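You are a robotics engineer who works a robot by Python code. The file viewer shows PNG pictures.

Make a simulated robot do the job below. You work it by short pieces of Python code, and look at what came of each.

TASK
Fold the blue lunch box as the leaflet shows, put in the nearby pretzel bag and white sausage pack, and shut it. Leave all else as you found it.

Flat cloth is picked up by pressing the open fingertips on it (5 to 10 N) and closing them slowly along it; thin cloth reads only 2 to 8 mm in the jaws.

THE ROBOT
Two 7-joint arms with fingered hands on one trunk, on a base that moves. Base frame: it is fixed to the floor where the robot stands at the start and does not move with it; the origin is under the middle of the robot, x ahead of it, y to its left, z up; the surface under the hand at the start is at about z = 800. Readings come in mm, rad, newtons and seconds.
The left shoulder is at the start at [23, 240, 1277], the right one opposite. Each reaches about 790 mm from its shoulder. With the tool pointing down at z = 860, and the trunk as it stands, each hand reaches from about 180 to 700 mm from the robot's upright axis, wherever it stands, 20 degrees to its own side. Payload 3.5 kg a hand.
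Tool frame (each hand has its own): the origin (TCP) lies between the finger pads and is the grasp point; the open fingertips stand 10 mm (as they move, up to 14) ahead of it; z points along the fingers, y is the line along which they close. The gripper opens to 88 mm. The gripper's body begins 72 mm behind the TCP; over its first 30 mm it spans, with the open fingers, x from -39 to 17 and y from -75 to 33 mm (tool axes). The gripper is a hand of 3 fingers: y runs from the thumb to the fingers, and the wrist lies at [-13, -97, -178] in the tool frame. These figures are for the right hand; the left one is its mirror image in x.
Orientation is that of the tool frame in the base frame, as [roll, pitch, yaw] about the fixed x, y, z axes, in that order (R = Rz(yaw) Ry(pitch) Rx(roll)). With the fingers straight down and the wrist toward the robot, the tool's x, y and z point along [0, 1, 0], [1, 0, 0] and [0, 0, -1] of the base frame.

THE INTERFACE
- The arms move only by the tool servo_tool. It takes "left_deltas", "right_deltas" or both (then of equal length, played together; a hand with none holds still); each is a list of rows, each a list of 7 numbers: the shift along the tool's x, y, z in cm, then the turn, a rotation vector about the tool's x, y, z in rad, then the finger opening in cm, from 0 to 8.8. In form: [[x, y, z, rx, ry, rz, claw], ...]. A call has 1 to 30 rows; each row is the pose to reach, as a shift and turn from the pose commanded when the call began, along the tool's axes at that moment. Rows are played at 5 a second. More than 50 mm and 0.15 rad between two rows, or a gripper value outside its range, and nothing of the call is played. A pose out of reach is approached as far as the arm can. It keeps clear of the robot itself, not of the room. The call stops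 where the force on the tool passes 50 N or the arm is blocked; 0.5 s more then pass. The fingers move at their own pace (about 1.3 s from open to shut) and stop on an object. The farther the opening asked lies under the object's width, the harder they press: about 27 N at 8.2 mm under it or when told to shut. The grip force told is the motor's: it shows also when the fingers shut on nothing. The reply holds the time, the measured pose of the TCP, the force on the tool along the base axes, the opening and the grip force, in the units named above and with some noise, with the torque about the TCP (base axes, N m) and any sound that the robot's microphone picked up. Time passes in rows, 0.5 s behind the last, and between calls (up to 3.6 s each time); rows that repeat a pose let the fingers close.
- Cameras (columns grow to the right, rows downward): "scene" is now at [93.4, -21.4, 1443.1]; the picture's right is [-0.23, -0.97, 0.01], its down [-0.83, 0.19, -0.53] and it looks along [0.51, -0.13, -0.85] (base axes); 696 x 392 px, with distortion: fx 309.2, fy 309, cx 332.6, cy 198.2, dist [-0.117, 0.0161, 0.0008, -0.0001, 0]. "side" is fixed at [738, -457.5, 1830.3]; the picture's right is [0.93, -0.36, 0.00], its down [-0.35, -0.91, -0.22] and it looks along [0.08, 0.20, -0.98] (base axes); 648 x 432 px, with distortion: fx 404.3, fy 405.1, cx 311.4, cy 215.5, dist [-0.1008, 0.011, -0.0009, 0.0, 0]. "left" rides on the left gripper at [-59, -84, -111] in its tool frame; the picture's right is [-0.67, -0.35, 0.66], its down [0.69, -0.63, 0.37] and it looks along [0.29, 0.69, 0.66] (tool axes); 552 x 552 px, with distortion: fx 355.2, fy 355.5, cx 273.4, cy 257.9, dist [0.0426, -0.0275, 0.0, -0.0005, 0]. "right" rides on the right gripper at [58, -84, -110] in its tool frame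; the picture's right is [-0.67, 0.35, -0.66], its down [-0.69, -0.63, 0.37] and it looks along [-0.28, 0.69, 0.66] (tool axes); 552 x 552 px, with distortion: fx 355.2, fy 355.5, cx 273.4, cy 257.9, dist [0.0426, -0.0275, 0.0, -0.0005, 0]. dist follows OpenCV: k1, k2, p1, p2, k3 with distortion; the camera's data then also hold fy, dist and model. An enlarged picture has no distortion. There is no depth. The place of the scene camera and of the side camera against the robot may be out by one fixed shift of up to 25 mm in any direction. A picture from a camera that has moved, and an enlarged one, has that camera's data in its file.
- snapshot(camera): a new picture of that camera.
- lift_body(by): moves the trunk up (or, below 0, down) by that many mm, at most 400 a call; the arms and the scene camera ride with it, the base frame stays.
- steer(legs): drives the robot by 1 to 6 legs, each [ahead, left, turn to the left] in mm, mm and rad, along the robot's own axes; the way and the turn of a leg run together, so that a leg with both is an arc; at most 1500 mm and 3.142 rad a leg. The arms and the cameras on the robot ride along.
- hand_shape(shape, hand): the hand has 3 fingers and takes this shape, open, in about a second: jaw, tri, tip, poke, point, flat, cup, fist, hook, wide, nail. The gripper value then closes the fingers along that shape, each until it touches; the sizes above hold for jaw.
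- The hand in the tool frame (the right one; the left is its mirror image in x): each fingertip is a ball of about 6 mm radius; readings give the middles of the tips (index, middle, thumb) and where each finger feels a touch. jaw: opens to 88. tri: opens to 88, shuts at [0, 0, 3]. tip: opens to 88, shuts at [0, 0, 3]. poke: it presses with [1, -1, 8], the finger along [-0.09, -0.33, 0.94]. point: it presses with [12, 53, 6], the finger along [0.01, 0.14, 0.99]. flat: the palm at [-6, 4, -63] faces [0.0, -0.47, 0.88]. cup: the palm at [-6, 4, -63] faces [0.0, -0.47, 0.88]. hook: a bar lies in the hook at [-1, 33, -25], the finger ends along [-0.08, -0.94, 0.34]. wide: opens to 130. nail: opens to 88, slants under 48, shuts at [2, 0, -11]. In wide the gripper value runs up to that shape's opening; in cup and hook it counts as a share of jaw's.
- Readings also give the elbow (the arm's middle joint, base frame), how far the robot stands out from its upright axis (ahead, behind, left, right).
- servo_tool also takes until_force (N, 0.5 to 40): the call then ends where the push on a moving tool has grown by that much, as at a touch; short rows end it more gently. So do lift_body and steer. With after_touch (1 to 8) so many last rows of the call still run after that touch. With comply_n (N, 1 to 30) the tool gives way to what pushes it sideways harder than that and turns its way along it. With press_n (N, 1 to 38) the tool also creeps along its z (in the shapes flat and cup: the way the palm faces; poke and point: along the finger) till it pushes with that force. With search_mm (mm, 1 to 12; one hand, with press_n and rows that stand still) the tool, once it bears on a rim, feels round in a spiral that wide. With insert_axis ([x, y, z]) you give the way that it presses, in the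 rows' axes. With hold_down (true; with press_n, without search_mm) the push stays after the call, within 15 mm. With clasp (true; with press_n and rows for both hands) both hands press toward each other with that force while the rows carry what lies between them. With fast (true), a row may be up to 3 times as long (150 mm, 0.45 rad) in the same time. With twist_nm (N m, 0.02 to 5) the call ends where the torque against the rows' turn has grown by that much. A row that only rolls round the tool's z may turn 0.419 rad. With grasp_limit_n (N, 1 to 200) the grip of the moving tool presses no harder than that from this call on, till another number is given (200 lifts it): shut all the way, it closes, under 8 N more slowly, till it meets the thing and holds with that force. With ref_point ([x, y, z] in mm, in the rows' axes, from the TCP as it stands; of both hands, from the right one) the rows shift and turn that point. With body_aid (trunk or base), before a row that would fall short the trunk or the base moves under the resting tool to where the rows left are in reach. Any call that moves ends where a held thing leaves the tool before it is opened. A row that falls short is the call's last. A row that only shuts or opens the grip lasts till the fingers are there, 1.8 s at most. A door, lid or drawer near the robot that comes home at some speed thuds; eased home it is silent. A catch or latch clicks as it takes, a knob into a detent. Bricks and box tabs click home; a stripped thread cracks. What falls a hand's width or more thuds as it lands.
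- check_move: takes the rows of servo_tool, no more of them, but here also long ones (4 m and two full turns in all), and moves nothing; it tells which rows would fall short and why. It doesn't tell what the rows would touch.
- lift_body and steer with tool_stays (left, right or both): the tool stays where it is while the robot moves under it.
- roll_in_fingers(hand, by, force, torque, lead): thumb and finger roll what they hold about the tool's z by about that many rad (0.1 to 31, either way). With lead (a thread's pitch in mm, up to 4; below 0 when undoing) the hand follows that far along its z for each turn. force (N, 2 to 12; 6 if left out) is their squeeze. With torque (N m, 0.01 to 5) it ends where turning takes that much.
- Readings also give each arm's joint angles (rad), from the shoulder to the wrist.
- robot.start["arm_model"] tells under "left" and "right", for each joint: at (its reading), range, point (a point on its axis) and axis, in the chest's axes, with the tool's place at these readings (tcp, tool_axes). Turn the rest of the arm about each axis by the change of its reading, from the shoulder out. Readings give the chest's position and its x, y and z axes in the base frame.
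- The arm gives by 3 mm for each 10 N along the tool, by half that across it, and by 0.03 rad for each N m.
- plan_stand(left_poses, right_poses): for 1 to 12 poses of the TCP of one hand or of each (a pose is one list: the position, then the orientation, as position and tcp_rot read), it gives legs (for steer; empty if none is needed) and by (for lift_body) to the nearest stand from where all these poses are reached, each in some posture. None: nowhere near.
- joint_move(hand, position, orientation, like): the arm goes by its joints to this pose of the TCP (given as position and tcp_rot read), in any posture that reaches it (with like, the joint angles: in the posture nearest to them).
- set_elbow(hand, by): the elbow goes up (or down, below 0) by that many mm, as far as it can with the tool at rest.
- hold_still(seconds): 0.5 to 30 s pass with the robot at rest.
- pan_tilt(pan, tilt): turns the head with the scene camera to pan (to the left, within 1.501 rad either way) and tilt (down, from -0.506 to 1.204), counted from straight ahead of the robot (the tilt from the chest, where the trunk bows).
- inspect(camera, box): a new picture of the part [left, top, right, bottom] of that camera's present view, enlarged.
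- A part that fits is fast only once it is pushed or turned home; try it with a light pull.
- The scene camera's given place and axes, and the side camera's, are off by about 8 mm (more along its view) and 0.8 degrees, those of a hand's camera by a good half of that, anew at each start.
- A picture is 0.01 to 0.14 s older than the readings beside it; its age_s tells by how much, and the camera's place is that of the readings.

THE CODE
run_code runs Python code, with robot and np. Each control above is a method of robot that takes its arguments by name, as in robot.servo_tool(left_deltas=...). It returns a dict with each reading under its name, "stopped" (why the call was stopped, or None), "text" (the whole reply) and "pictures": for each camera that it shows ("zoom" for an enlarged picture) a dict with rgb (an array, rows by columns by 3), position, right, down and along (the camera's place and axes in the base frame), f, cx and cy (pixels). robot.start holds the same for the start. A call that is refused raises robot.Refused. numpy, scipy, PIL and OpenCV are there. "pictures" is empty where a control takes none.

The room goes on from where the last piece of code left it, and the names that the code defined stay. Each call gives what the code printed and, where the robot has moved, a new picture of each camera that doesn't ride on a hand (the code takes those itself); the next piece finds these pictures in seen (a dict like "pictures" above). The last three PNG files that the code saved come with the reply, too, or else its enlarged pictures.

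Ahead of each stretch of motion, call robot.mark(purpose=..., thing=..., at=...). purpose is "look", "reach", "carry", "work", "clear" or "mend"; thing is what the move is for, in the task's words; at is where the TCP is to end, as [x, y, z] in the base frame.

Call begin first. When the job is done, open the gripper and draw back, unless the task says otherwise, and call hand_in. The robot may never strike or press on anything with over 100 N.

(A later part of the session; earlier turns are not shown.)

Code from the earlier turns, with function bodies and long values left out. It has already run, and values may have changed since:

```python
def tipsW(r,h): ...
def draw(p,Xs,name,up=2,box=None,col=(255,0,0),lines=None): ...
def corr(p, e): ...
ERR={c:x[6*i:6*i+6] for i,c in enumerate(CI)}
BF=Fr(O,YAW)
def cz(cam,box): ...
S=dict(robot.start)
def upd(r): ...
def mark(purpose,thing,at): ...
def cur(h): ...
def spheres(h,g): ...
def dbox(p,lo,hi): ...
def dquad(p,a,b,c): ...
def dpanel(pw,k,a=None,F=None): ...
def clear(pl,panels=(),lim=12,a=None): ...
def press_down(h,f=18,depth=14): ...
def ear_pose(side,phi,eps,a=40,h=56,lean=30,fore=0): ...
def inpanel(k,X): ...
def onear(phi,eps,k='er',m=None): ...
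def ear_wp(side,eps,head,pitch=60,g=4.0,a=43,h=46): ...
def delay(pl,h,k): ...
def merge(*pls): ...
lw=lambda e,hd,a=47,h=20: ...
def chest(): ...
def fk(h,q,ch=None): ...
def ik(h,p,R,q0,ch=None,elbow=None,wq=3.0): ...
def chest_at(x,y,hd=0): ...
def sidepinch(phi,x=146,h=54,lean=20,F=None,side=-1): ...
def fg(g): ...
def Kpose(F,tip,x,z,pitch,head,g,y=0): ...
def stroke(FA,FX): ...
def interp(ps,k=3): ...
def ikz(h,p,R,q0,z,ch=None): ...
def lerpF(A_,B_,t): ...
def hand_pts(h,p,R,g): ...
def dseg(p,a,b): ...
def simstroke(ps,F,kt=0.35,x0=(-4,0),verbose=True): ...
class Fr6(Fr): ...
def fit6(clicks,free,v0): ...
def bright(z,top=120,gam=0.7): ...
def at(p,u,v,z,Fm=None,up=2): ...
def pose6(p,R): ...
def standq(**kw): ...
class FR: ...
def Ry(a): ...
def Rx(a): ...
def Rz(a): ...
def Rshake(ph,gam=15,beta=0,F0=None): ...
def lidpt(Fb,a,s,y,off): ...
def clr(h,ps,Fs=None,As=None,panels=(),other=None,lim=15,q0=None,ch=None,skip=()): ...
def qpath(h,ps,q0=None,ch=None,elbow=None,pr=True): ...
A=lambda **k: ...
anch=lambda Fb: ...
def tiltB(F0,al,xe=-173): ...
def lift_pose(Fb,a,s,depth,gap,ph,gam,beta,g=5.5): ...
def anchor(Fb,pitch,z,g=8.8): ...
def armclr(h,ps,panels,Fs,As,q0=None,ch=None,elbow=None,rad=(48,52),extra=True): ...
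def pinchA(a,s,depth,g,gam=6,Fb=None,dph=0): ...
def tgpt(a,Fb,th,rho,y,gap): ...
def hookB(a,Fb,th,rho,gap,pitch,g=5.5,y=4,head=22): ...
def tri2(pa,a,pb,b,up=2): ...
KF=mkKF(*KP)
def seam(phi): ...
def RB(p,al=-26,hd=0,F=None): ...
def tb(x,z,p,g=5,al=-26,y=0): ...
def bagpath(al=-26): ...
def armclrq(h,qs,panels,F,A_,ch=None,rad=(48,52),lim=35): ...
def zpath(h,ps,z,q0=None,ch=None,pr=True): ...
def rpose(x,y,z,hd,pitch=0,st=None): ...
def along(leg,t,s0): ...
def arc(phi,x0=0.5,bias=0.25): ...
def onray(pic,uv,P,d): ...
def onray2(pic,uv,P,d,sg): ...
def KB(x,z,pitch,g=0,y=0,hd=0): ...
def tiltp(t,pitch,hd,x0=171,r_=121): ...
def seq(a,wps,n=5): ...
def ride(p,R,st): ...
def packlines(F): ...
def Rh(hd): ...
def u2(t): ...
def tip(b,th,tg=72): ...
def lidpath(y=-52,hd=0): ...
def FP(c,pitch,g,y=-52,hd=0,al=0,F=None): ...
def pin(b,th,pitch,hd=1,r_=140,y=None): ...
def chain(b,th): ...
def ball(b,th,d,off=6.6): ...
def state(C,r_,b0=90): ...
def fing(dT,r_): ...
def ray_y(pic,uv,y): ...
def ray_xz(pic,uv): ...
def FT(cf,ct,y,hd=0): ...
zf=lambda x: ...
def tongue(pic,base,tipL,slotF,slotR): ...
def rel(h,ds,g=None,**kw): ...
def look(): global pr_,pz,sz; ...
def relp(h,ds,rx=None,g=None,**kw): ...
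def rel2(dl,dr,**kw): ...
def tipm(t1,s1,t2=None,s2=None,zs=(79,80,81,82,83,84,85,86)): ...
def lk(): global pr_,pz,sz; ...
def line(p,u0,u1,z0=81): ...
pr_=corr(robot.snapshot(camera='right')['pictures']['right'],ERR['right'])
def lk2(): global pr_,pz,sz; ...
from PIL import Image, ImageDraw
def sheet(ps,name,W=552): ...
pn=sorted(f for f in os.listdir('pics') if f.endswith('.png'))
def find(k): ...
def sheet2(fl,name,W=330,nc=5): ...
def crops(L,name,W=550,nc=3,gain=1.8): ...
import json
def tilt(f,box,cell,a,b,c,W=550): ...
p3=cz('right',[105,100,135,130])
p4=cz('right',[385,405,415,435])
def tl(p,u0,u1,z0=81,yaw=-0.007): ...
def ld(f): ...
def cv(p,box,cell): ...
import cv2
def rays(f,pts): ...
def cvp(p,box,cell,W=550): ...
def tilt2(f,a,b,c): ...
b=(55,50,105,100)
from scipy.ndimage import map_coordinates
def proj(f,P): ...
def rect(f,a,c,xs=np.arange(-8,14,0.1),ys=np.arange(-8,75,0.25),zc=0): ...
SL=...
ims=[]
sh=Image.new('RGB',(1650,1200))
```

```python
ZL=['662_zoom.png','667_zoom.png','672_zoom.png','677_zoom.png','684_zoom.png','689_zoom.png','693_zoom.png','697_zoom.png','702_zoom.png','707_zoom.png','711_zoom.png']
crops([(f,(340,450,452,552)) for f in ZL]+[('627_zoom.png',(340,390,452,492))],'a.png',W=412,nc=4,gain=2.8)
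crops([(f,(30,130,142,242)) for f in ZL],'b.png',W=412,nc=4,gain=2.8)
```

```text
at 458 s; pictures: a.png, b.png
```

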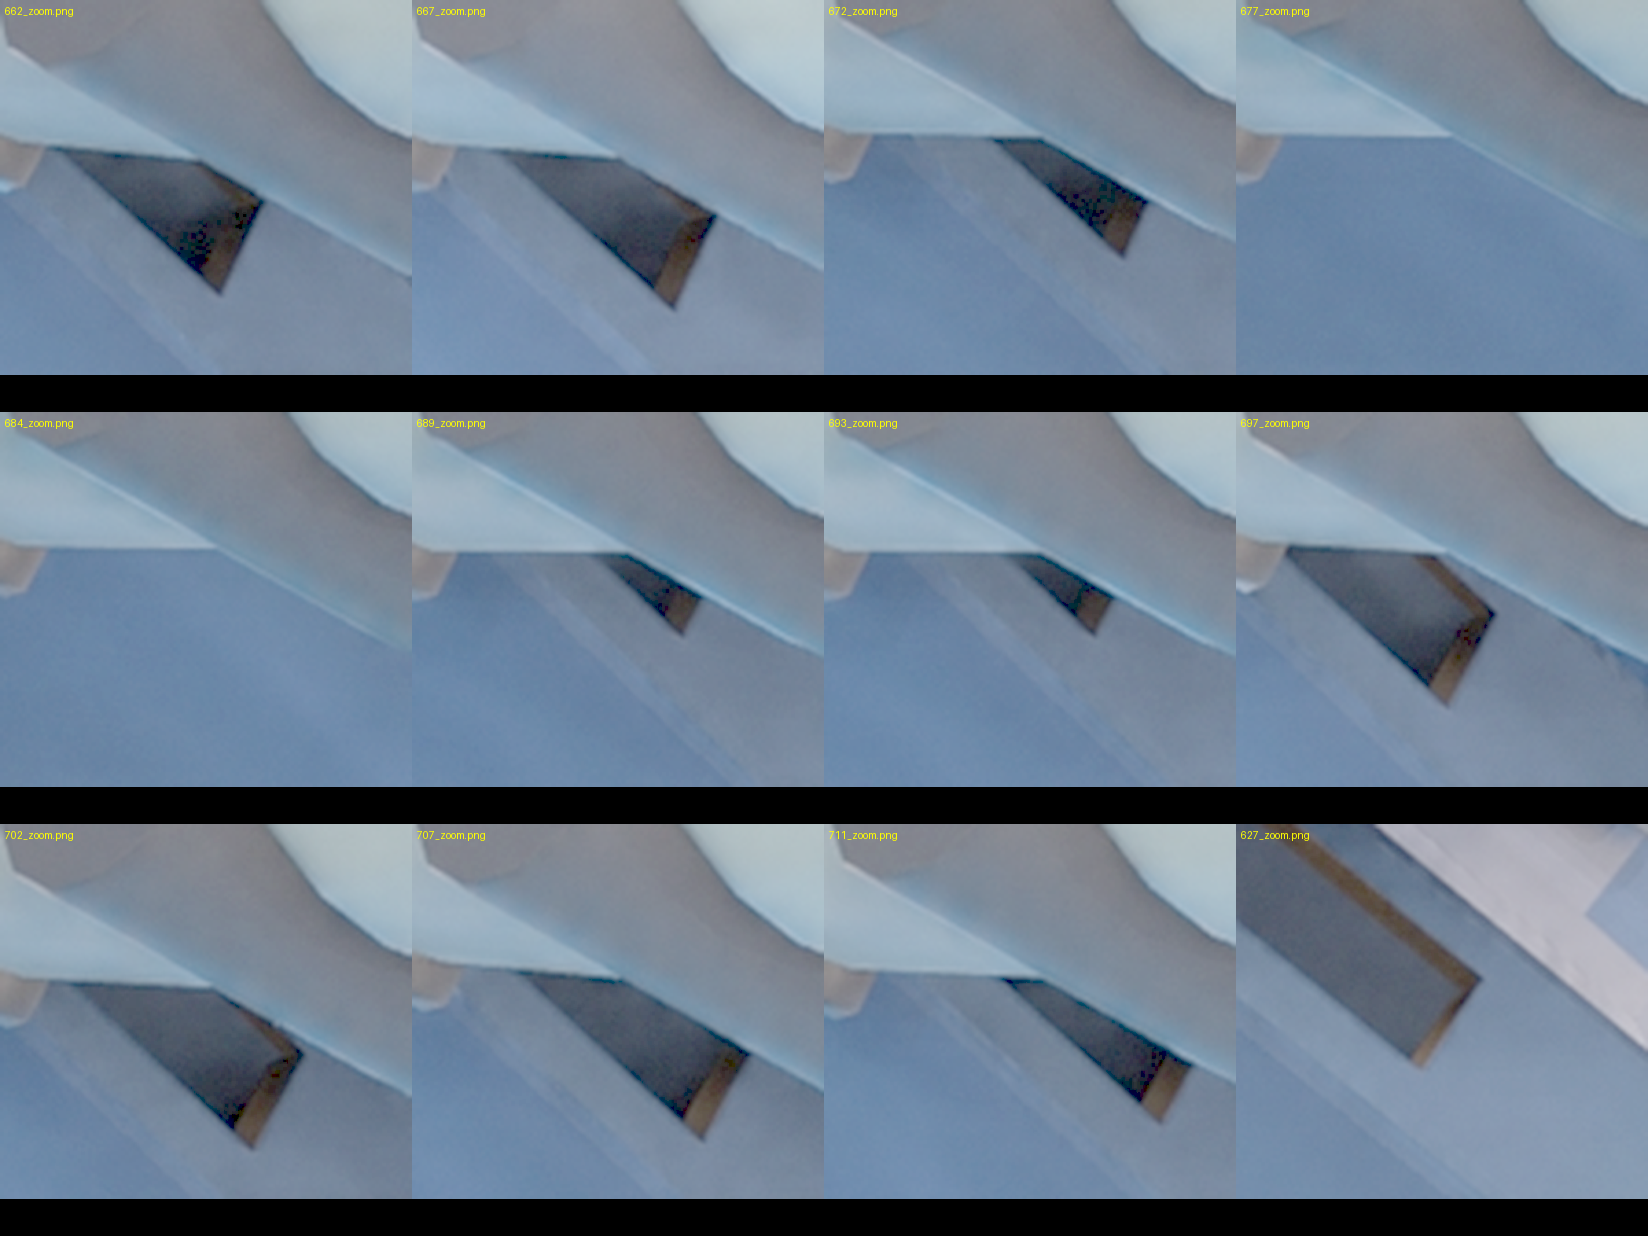

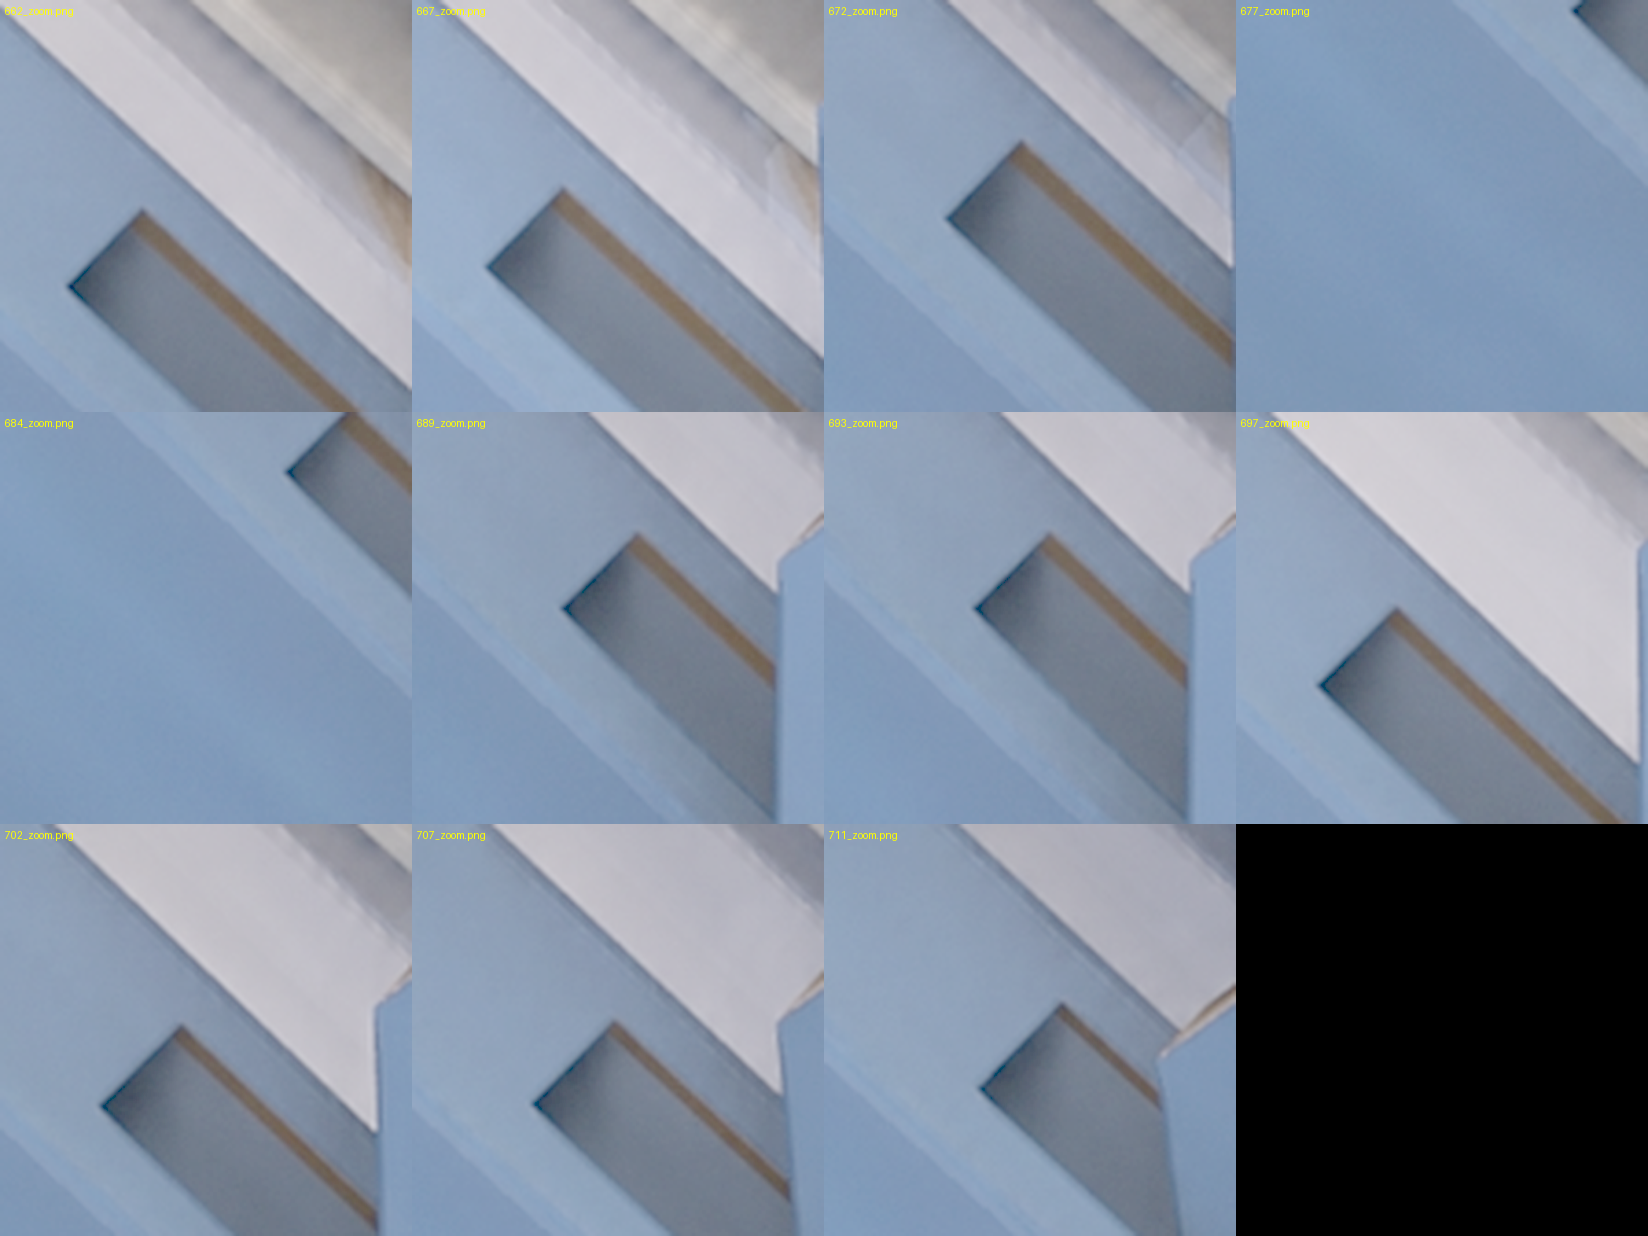

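```python
bl=(30,130,142,242); br=(340,450,452,552)
D={'662':((0,0),(68,287),(142,209),(221,295),(264,201)),'667':((1,0),(486,267),(564,187),(675,311),(717,215)),'672':((2,0),(946,218),(1022,140),(1124,258),(1148,201)),
'689':((1,1),(562,608),(638,532),(683,637),(703,597)),'693':((2,1),(974,608),(1050,532),(1096,637),(1115,597)),'697':((3,1),(1319,686),(1396,606),(1448,708),(1495,613)),
'702':((0,2),(100,1106),(181,1024),(253,1150),(304,1053)),'707':((1,2),(532,1105),(615,1019),(703,1142),(750,1053)),'711':((2,2),(978,1088),(1063,1002),(1161,1124),(1192,1066))}
from scipy.optimize import brentq
for k,(cell,fl_,rl_,fr_,rr_) in D.items():
    f=k+'_zoom.png'; o,rs=rays(f,[cvp(fl_,bl,cell,412),cvp(rl_,bl,cell,412),cvp(fr_,br,cell,412),cvp(rr_,br,cell,412)])
    z=BF.w((0,0,81))[2]; A,B,C,E=[o+r*(z-o[2])/r[2] for r in rs]
    e=C-A; L=np.linalg.norm(e); e/=L; n=np.array([e[1],-e[0],0]); n*=np.sign(n@BF.R[:,0])
    w=(B-A)@n*64.4/L; kk=((A-o)@n)/(o[2]-z); ky=((C-o)@e)/(o[2]-z)
    sk=((E-C)@e)/((E-C)@n); ta=sk/(ky-kk*sk); ky0=((A-o)@e)/(o[2]-z); sk0=((B-A)@e)/((B-A)@n)
    ta2=(sk-sk0)/((ky-ky0)-kk*(sk-sk0))
    print(k,'L %.1f w %.2f k %.2f'%(L,w,kk),'skew tilt %.1f / %.1f'%(np.degrees(np.arctan(ta)),np.degrees(np.arctan(ta2))),'width tilt(3.8) %.1f'%(np.degrees(np.arctan(kk))-np.degrees(np.arccos(min(1,w/3.8/np.hypot(1,kk))))))
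```

```text
662 L 63.0 w 4.47 k 0.83 skew tilt 10.4 / 11.7 width tilt(3.8) 14.7
667 L 62.3 w 4.54 k 0.84 skew tilt 9.5 / 9.5 width tilt(3.8) 16.4
672 L 62.6 w 4.56 k 0.87 skew tilt 8.7 / 8.5 width tilt(3.8) 15.9
689 L 62.5 w 4.49 k 0.80 skew tilt 10.6 / 11.4 width tilt(3.8) 16.1
693 L 62.5 w 4.49 k 0.80 skew tilt 8.4 / 8.8 width tilt(3.8) 16.0
697 L 63.1 w 4.53 k 0.77 skew tilt 9.9 / 12.5 width tilt(3.8) 18.5
702 L 62.3 w 4.62 k 0.77 skew tilt 14.1 / 15.4 width tilt(3.8) 21.9
707 L 62.9 w 4.75 k 0.77 skew tilt 15.8 / 17.2 width tilt(3.8) 29.8
711 L 63.3 w 4.81 k 0.78 skew tilt 18.0 / 17.1 width tilt(3.8) 32.7
at 458 s; pictures: none, as the robot has not moved
```

```python
s1=cz('scene',[170,135,280,197]); s2=cz('scene',[170,178,280,240]); 
d1=cz('side',[120,195,220,262]); 
draw(s1,[],'a.png',2); draw(s2,[],'b.png',2); draw(d1,[],'c.png',2)
```

```text
at 458 s; pictures: a.png, b.png, c.png
```

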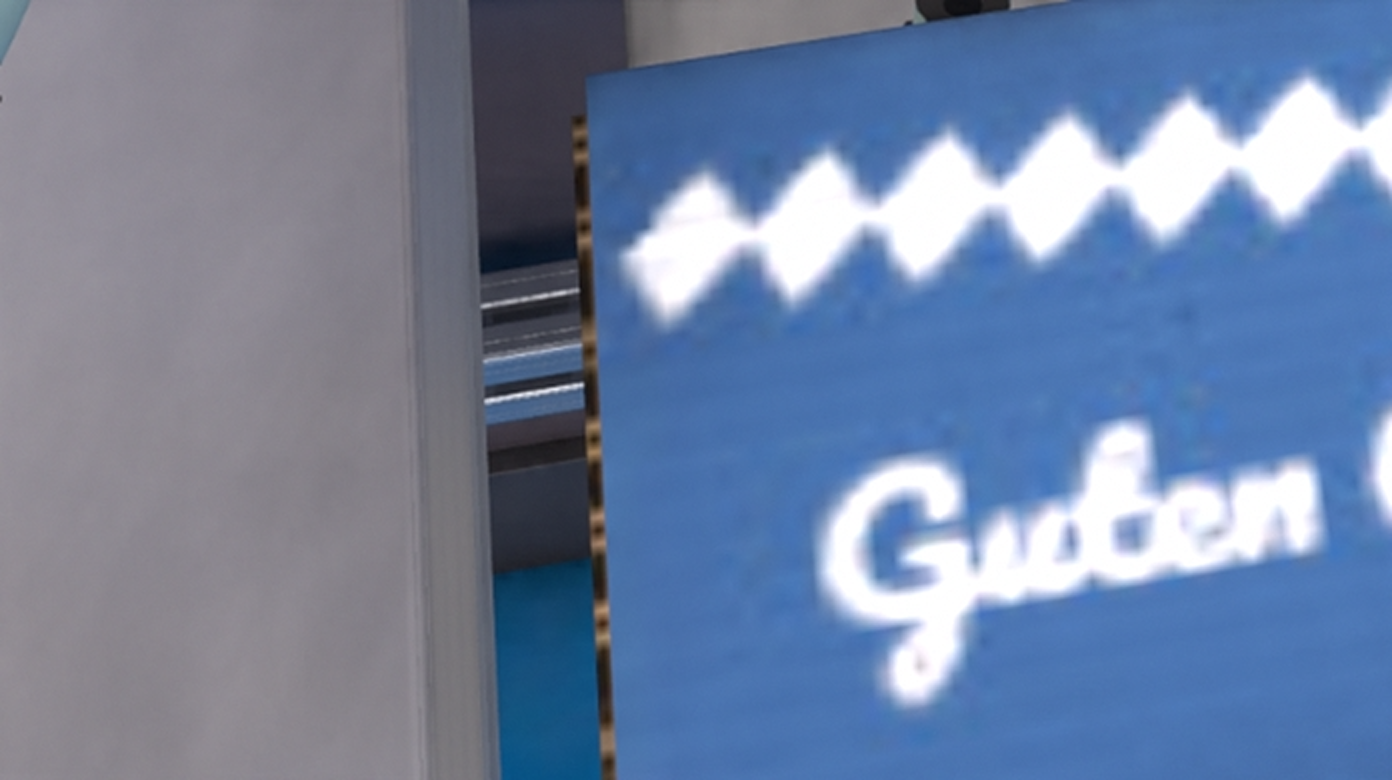

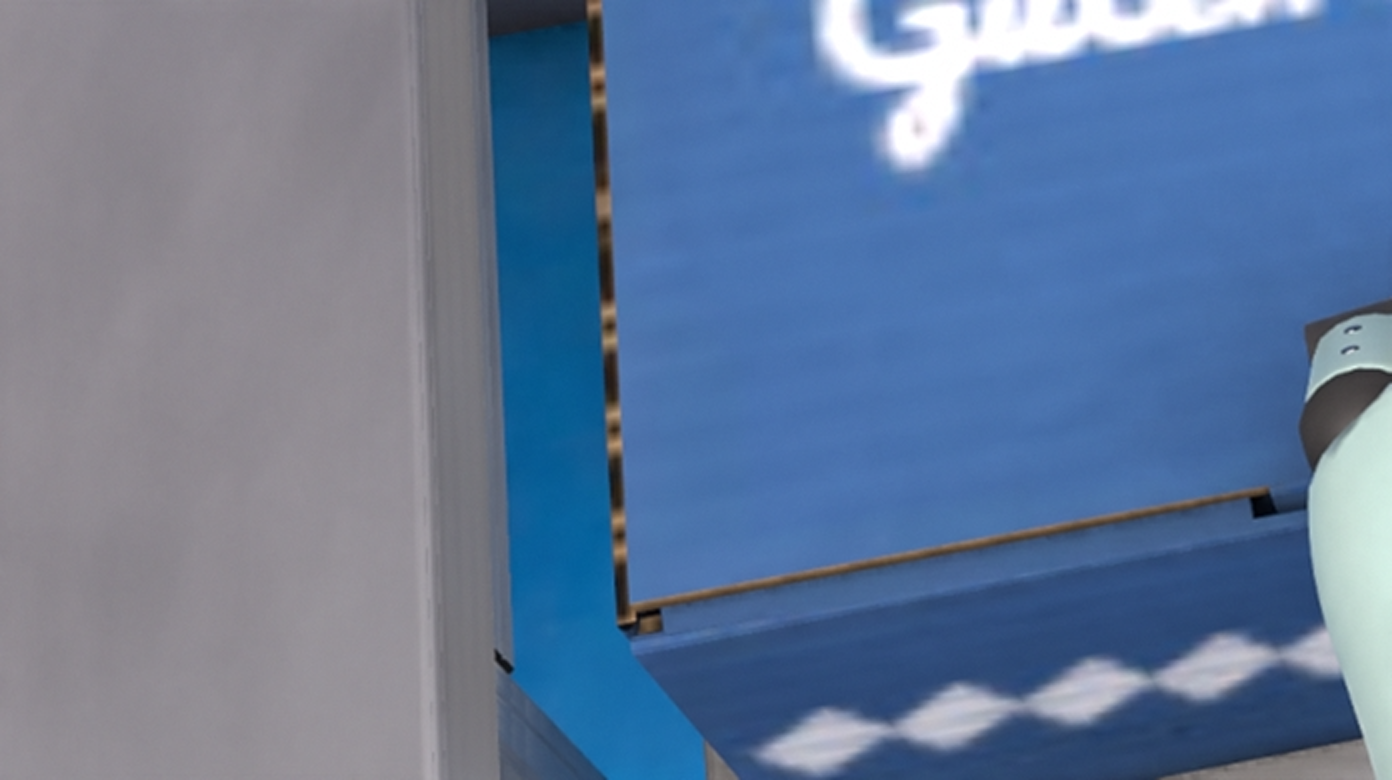

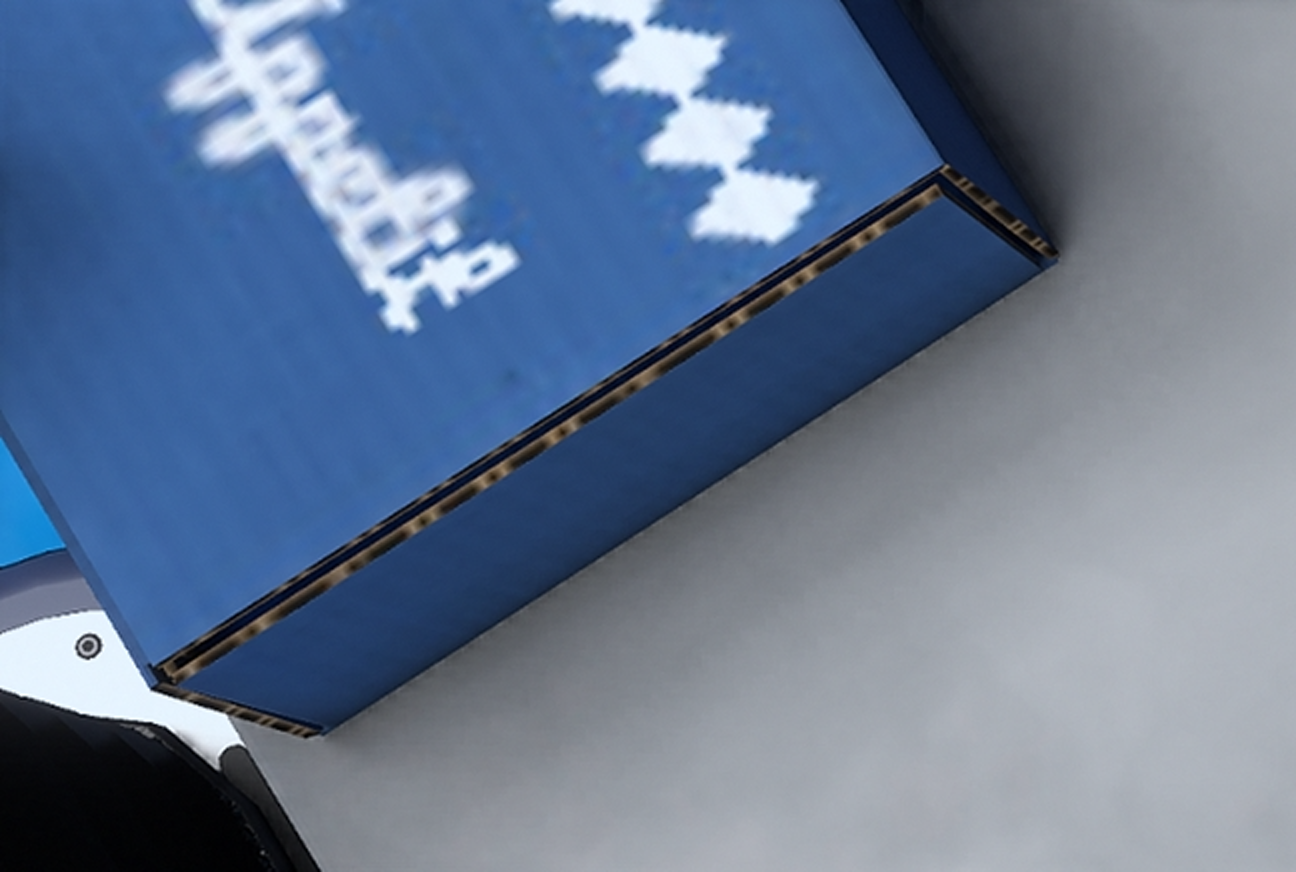

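```python
im=np.array(d1['rgb']).astype(float); P0=np.array([160,663.])/2; P1=np.array([943,166.])/2
e=(P1-P0)/np.linalg.norm(P1-P0); n=np.array([-e[1],e[0]]); L=np.linalg.norm(P1-P0)
ts=np.arange(-6,18,0.1); res=[]
for s0 in np.arange(15,L-30,30):
    ss=np.arange(s0,s0+30,0.5); Q=P0+ss[:,None,None]*e+ts[None,:,None]*n
    pr=np.stack([map_coordinates(im[...,k],[Q[...,1],Q[...,0]],order=3) for k in range(3)],-1).mean(0)
    b=pr[:,2]-pr[:,0]
    hi=b[:15].mean(); lo=b[(ts>0)&(ts<4)].min(); i=np.argmax(b<(hi+lo)/2); t1=np.interp((hi+lo)/2,[b[i],b[i-1]],[ts[i],ts[i-1]])
    hi=b[-15:].mean(); lo=b[(ts>5)&(ts<12)].min(); j=len(b)-1-np.argmax(b[::-1]<(hi+lo)/2); t2=np.interp((hi+lo)/2,[b[j],b[j+1]],[ts[j],ts[j+1]])
    res.append((s0+15,t1,t2,t2-t1))
res=np.array(res); print(res.round(2)); c=np.polyfit(res[:,0],res[:,3],1); print('gap px front/rear',np.polyval(c,[0,L]))
A=at(d1,160,663,85.5,KF); B=at(d1,943,166,85.5,KF); print(A.round(1),B.round(1))
def pj(p,P):
    d=KF.w(P)-np.array(p['position']); return np.array([d@p['right'],d@p['down']])/(d@p['along'])*p['f']
for P in(A,B): print('px per mm height',(pj(d1,P+[0,0,1])-pj(d1,P))@n,'px per mm y',(pj(d1,P+[0,-1,0])-pj(d1,P))@n)
```

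```text
[[ 30.    -0.95  13.04  14.  ]
 [ 60.    -1.06  13.19  14.25]
 [ 90.    -1.1   13.14  14.24]
 [120.    -1.18  12.87  14.04]
 [150.    -1.18  12.98  14.16]
 [180.    -1.22  12.81  14.04]
 [210.    -1.3   12.65  13.95]
 [240.    -1.29  12.53  13.82]
 [270.    -1.37  12.35  13.72]
 [300.    -1.38  12.02  13.4 ]
 [330.    -1.32  12.2   13.51]
 [360.    -1.38  11.93  13.31]
 [390.    -1.5   11.82  13.33]
 [420.    -1.32  11.69  13.01]]
gap px front/rear [14.43 13.07]
[ -12.4 -111.4   85.5] [ 161.8 -113.2   85.5]
px per mm height -0.9227941487569893 px per mm y 2.4802723134169606
px per mm height -0.902429320349791 px per mm y 2.425656025898287
at 458 s; pictures: none, as the robot has not moved
```

```python
print(pn[-22:]); 
pz=cz('right',[225,228,255,258]); draw(pz,[],'b.png',2)
zf=[f for f in pn if 742<=int(f[:3])<=749 and 'zoom' in f]; print(zf)
crops([('680_zoom.png',(60,80,260,280)),('711_zoom.png',(55,165,135,245)),('718_zoom.png',(100,290,230,420)),('724_zoom.png',(130,280,260,410)),('737_zoom.png',(250,180,380,310))]+[(f,(40,370,150,480)) for f in zf if json.load(open('pics/'+f[:-4]+'.json'))['f']<2300 and json.load(open('pics/'+f[:-4]+'.json'))['f']>2100][:1],'a.png',gain=3)
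```

```text
['734_zoom.png', '736_right.png', '737_zoom.png', '738_zoom.png', '739_scene.png', '739_side.png', '740_zoom.png', '741_zoom.png', '742_zoom.png', '743_zoom.png', '745_scene.png', '745_side.png', '747_right.png', '748_zoom.png', '749_zoom.png', '750_scene.png', '750_side.png', '752_right.png', '753_zoom.png', '754_zoom.png', '755_scene.png', '755_side.png']
['742_zoom.png', '743_zoom.png', '748_zoom.png', '749_zoom.png']
at 458 s; pictures: b.png, a.png
```

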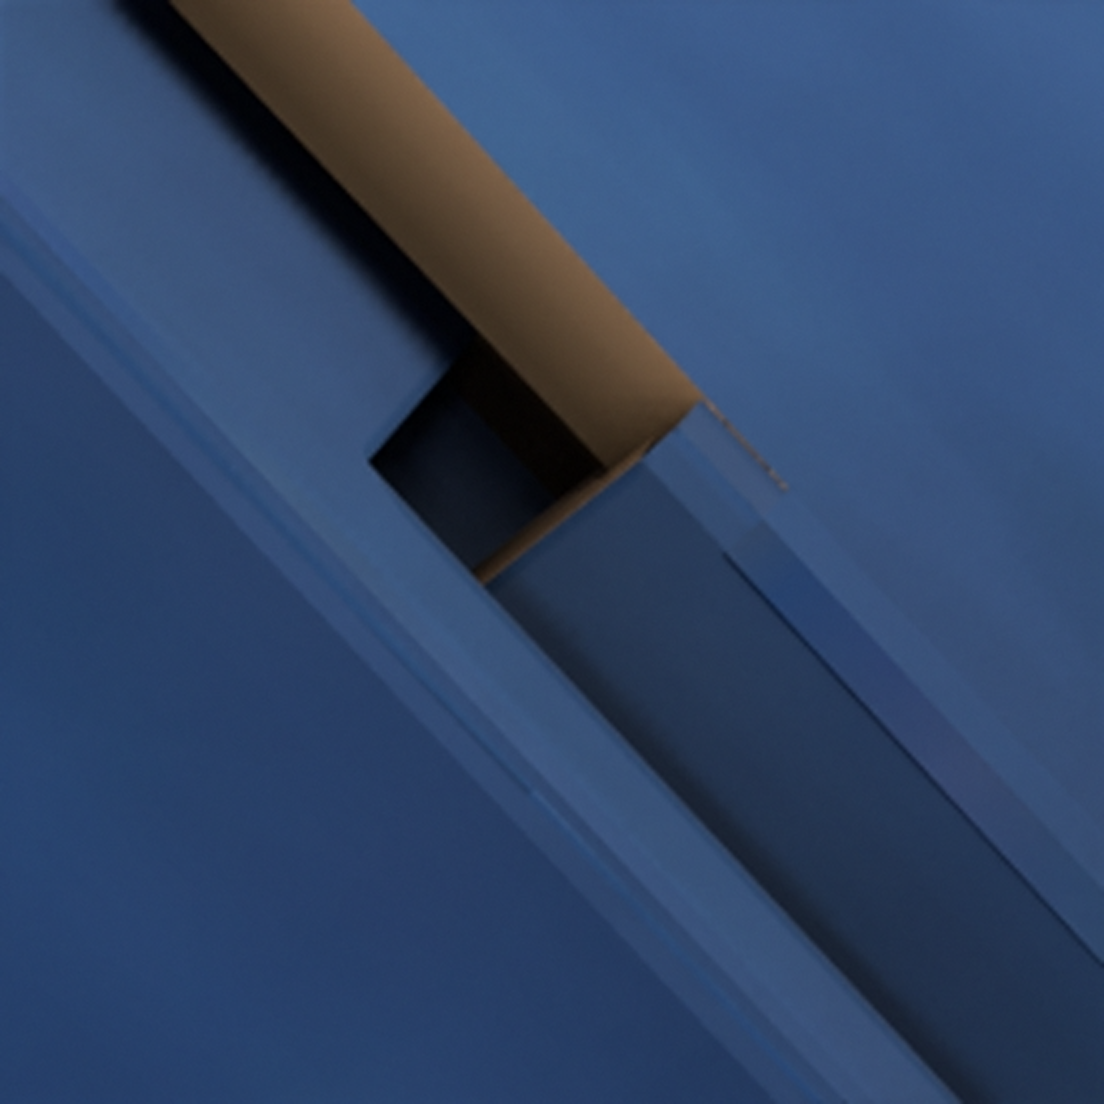

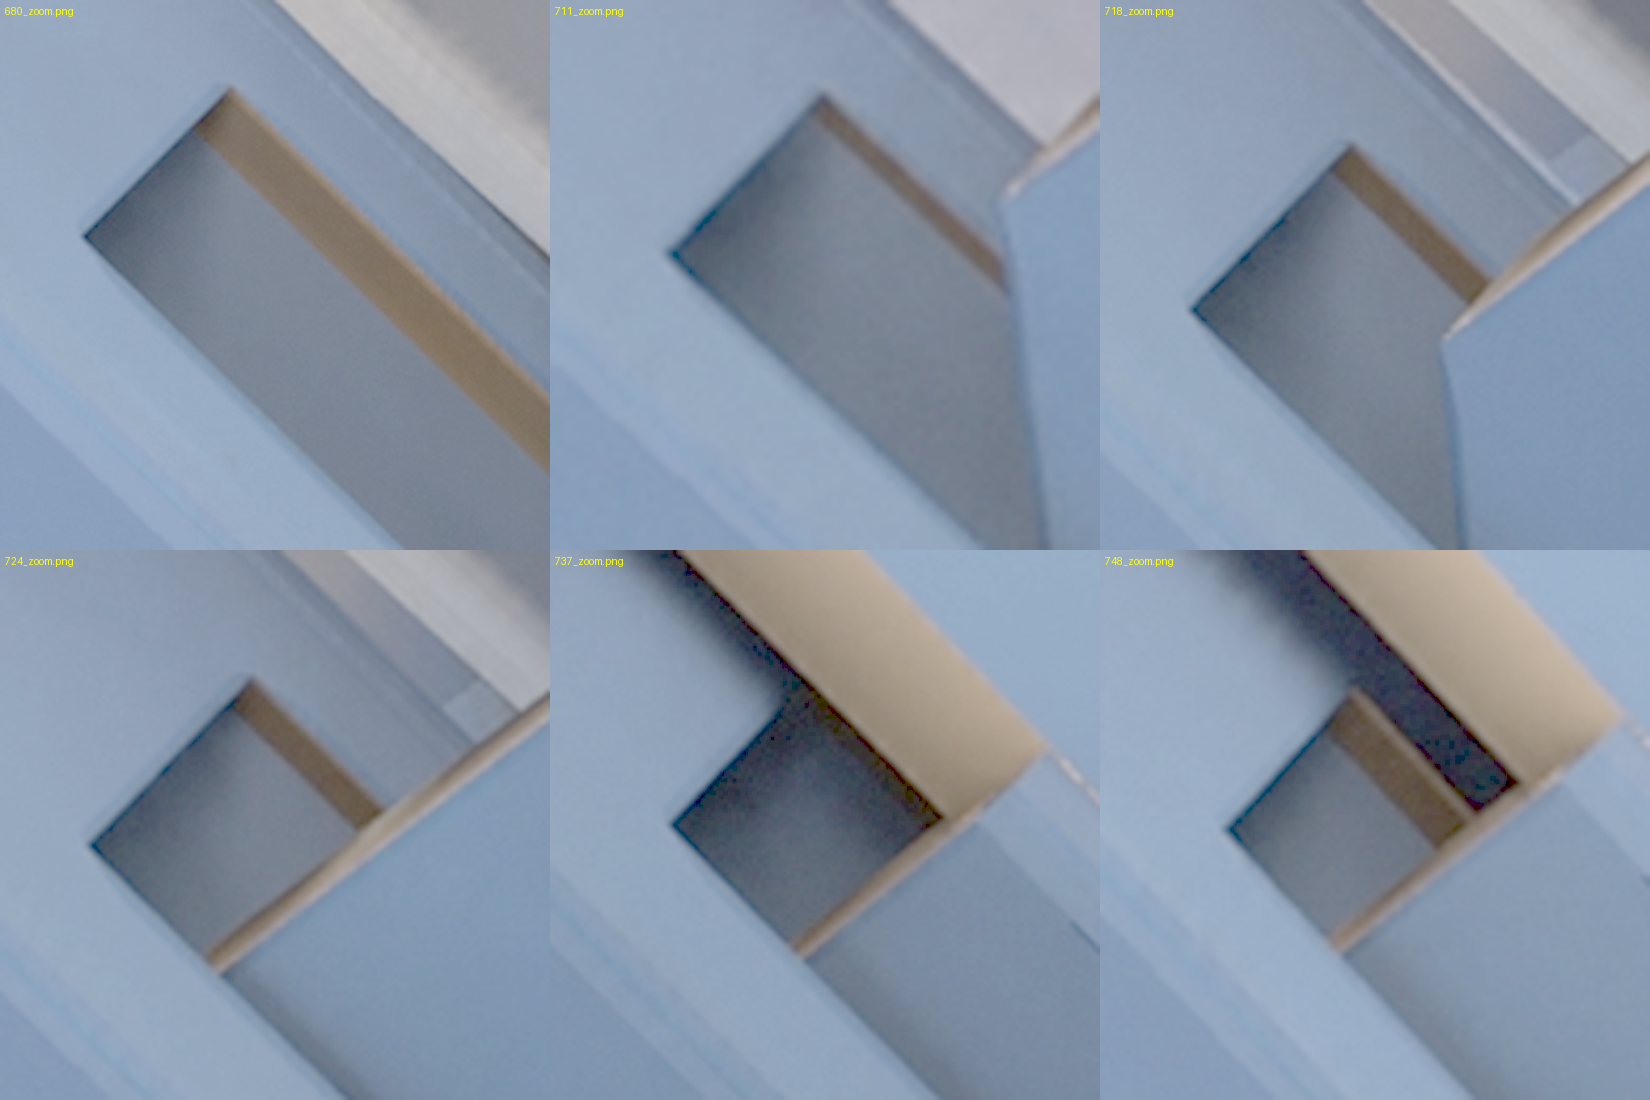

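```python
E={'680':((60,80,260,280),(0,0),(82,237),(231,87),(195,125),(395,549)),'711':((55,165,135,245),(1,0),(668,253),(823,92),(807,110),(990,549)),
'718':((100,290,230,420),(2,0),(1190,310),(1352,143),(1329,167),(1440,549)),'724':((130,280,260,410),(0,1),(89,845),(253,677),(231,701),(350,1099)),
'748':((40,370,150,480),(2,1),(1226,829),(1355,684),(1325,720),(1478,1099))}
for k,(b,cell,*ps) in E.items():
    o,rs=rays(k+'_zoom.png',[cvp(p,b,cell) for p in ps]); z=BF.w((0,0,81))[2]; A,B,M,C=[o+r*(z-o[2])/r[2] for r in rs]
    n=KF.R[:,0]; w=(B-A)@n; wb=(B-M)@n; kk=((A-o)@n)/(o[2]-z); ph=np.arctan(kk)
    al=ph-np.arccos(min(1,w*1.025/4.05/np.hypot(1,kk)))
    print(k,'phi %.1f w %.2f band %.2f'%(np.degrees(ph),w,wb),'alpha %.1f'%np.degrees(al),'ds',[round(wb/w*4.05/np.tan(ph-np.radians(a)),2) for a in(np.degrees(al),9,15,18,21)])
```

```text
680 phi 45.7 w 4.74 band 1.20 alpha 12.5 ds [np.float64(1.57), np.float64(1.37), np.float64(1.73), np.float64(1.95), np.float64(2.23)]
711 phi 38.2 w 4.68 band 0.52 alpha 16.7 ds [np.float64(1.14), np.float64(0.8), np.float64(1.05), np.float64(1.22), np.float64(1.45)]
718 phi 44.3 w 4.91 band 0.72 alpha 17.1 ds [np.float64(1.15), np.float64(0.84), np.float64(1.06), np.float64(1.2), np.float64(1.38)]
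724 phi 44.8 w 4.97 band 0.71 alpha 18.0 ds [np.float64(1.14), np.float64(0.8), np.float64(1.01), np.float64(1.14), np.float64(1.31)]
748 phi 57.4 w 5.73 band 1.41 alpha 18.8 ds [np.float64(1.25), np.float64(0.88), np.float64(1.09), np.float64(1.21), np.float64(1.35)]
at 458 s; pictures: none, as the robot has not moved
```

```python
mark('mend','inner wall of the blue lunch box',cur('right')[0]+KF.R@np.array([-1.5,-0.7,-8]))
r=rel('right',[(-0.5,-0.2,-1.5),(-1,-0.4,-3),(-1.3,-0.6,-4.5),(-1.5,-0.7,-6),(-1.5,-0.7,-7),(-1.5,-0.7,-8),(-1.5,-0.7,-8),(-1.5,-0.7,-8),(-1.5,-0.7,-8)])
print(r.get('stopped'),[l for l in r['text'].split('\n') if 'heard' in l or 'touch' in l])
print(KF.l(tipsW(S,'right')).round(1).tolist(),(np.array(S['right_mean force'])@KF.R).round(1),S['right_ft_force'])
pr_=corr(robot.snapshot(camera='right')['pictures']['right'],ERR['right']); draw(pr_,list(tipsW(S,'right')),'c.png',2)
p3=cz('right',[103,92,143,132]); draw(p3,[],'a.png',2)
p4=cz('right',[385,398,425,438]); draw(p4,[],'b.png',2)
```

```text
None ['right_touch: [[6.7, 38.2, 9.6], [-7.9, 41.4, 10.5], -]']
[[-9.8, 10.0, 87.9], [-6.9, -3.4, 88.6], [-80.2, 1.0, 65.4]] [-5.7 -2.1 36.8] [-4.0, -3.4, 36.7]
Traceback (most recent call last):
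  File "code255", line 5, in <module>
    pr_=corr(robot.snapshot(camera='right')['pictures']['right'],ERR['right']); draw(pr_,list(tipsW(S,'right')),'c.png',2)
                                                                                ~~~~^^^^^^^^^^^^^^^^^^^^^^^^^^^^^^^^^^^^^^
  File "code7", line 9, in draw
    u=(proj(p,X)+.5)*up-.5
       ~~~~^^^^^
  File "code248", line 3, in proj
    J=json.load(open('pics/'+f[:-4]+'.json')); d=P-np.array(J['position'])
                             ~^^^^^
KeyError: slice(None, -4, None)
at 460 s; pictures: scene, side
```

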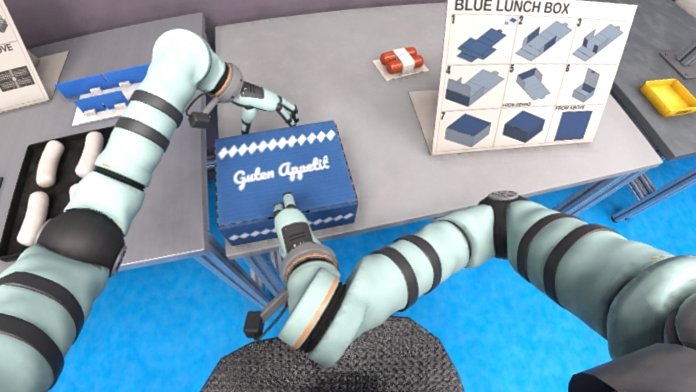

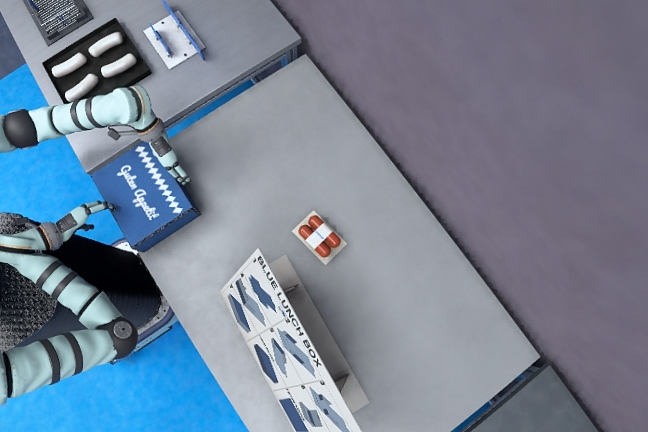

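```python
import linecache
srcs={k:''.join(linecache.getlines(k)) for k in ['code%d'%i for i in range(0,260)]}
srcs={k:v for k,v in srcs.items() if v}
import ast
def restore(cell,name):
    for nd in ast.parse(srcs[cell]).body:
        if isinstance(nd,ast.FunctionDef) and nd.name==name:
            s=ast.get_source_segment(srcs[cell],nd); exec(s,globals()); print(s)
projf=proj; rectf=rect; tiltf=tilt
restore('code6','proj'); restore('code10','rect'); restore('code111','tilt')
pr_=corr(robot.snapshot(camera='right')['pictures']['right'],ERR['right']); draw(pr_,list(tipsW(S,'right')),'c.png',2)
p3=cz('right',[103,92,143,132]); draw(p3,[],'a.png',2)
p4=cz('right',[385,398,425,438]); draw(p4,[],'b.png',2)
```

```text
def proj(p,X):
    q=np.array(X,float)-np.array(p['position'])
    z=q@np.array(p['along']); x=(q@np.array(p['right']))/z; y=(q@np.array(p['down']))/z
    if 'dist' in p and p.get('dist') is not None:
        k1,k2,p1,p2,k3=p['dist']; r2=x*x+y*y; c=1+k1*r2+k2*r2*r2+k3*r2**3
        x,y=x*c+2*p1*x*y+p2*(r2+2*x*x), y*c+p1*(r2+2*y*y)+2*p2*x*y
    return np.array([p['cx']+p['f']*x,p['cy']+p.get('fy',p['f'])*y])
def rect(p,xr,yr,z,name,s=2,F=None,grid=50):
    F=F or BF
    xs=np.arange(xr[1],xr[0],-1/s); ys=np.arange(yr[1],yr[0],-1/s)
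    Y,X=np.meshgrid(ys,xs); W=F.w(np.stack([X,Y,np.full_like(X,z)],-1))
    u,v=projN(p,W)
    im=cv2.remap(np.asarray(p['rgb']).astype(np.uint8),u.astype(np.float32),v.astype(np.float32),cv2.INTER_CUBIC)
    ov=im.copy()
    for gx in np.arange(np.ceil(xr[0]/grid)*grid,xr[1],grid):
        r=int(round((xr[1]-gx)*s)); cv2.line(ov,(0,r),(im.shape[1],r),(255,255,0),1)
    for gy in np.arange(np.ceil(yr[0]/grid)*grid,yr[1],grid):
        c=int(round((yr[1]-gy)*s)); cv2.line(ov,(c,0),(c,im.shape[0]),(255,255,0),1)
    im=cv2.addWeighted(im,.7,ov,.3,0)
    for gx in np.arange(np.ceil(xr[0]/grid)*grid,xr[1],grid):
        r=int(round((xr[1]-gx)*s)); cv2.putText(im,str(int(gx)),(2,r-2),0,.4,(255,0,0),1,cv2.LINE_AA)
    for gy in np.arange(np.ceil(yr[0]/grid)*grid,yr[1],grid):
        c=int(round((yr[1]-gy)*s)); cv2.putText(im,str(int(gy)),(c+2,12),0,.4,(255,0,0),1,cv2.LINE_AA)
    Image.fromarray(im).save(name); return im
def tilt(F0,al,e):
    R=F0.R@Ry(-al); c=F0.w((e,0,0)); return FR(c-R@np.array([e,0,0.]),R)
at 460 s; pictures: c.png, a.png, b.png
```

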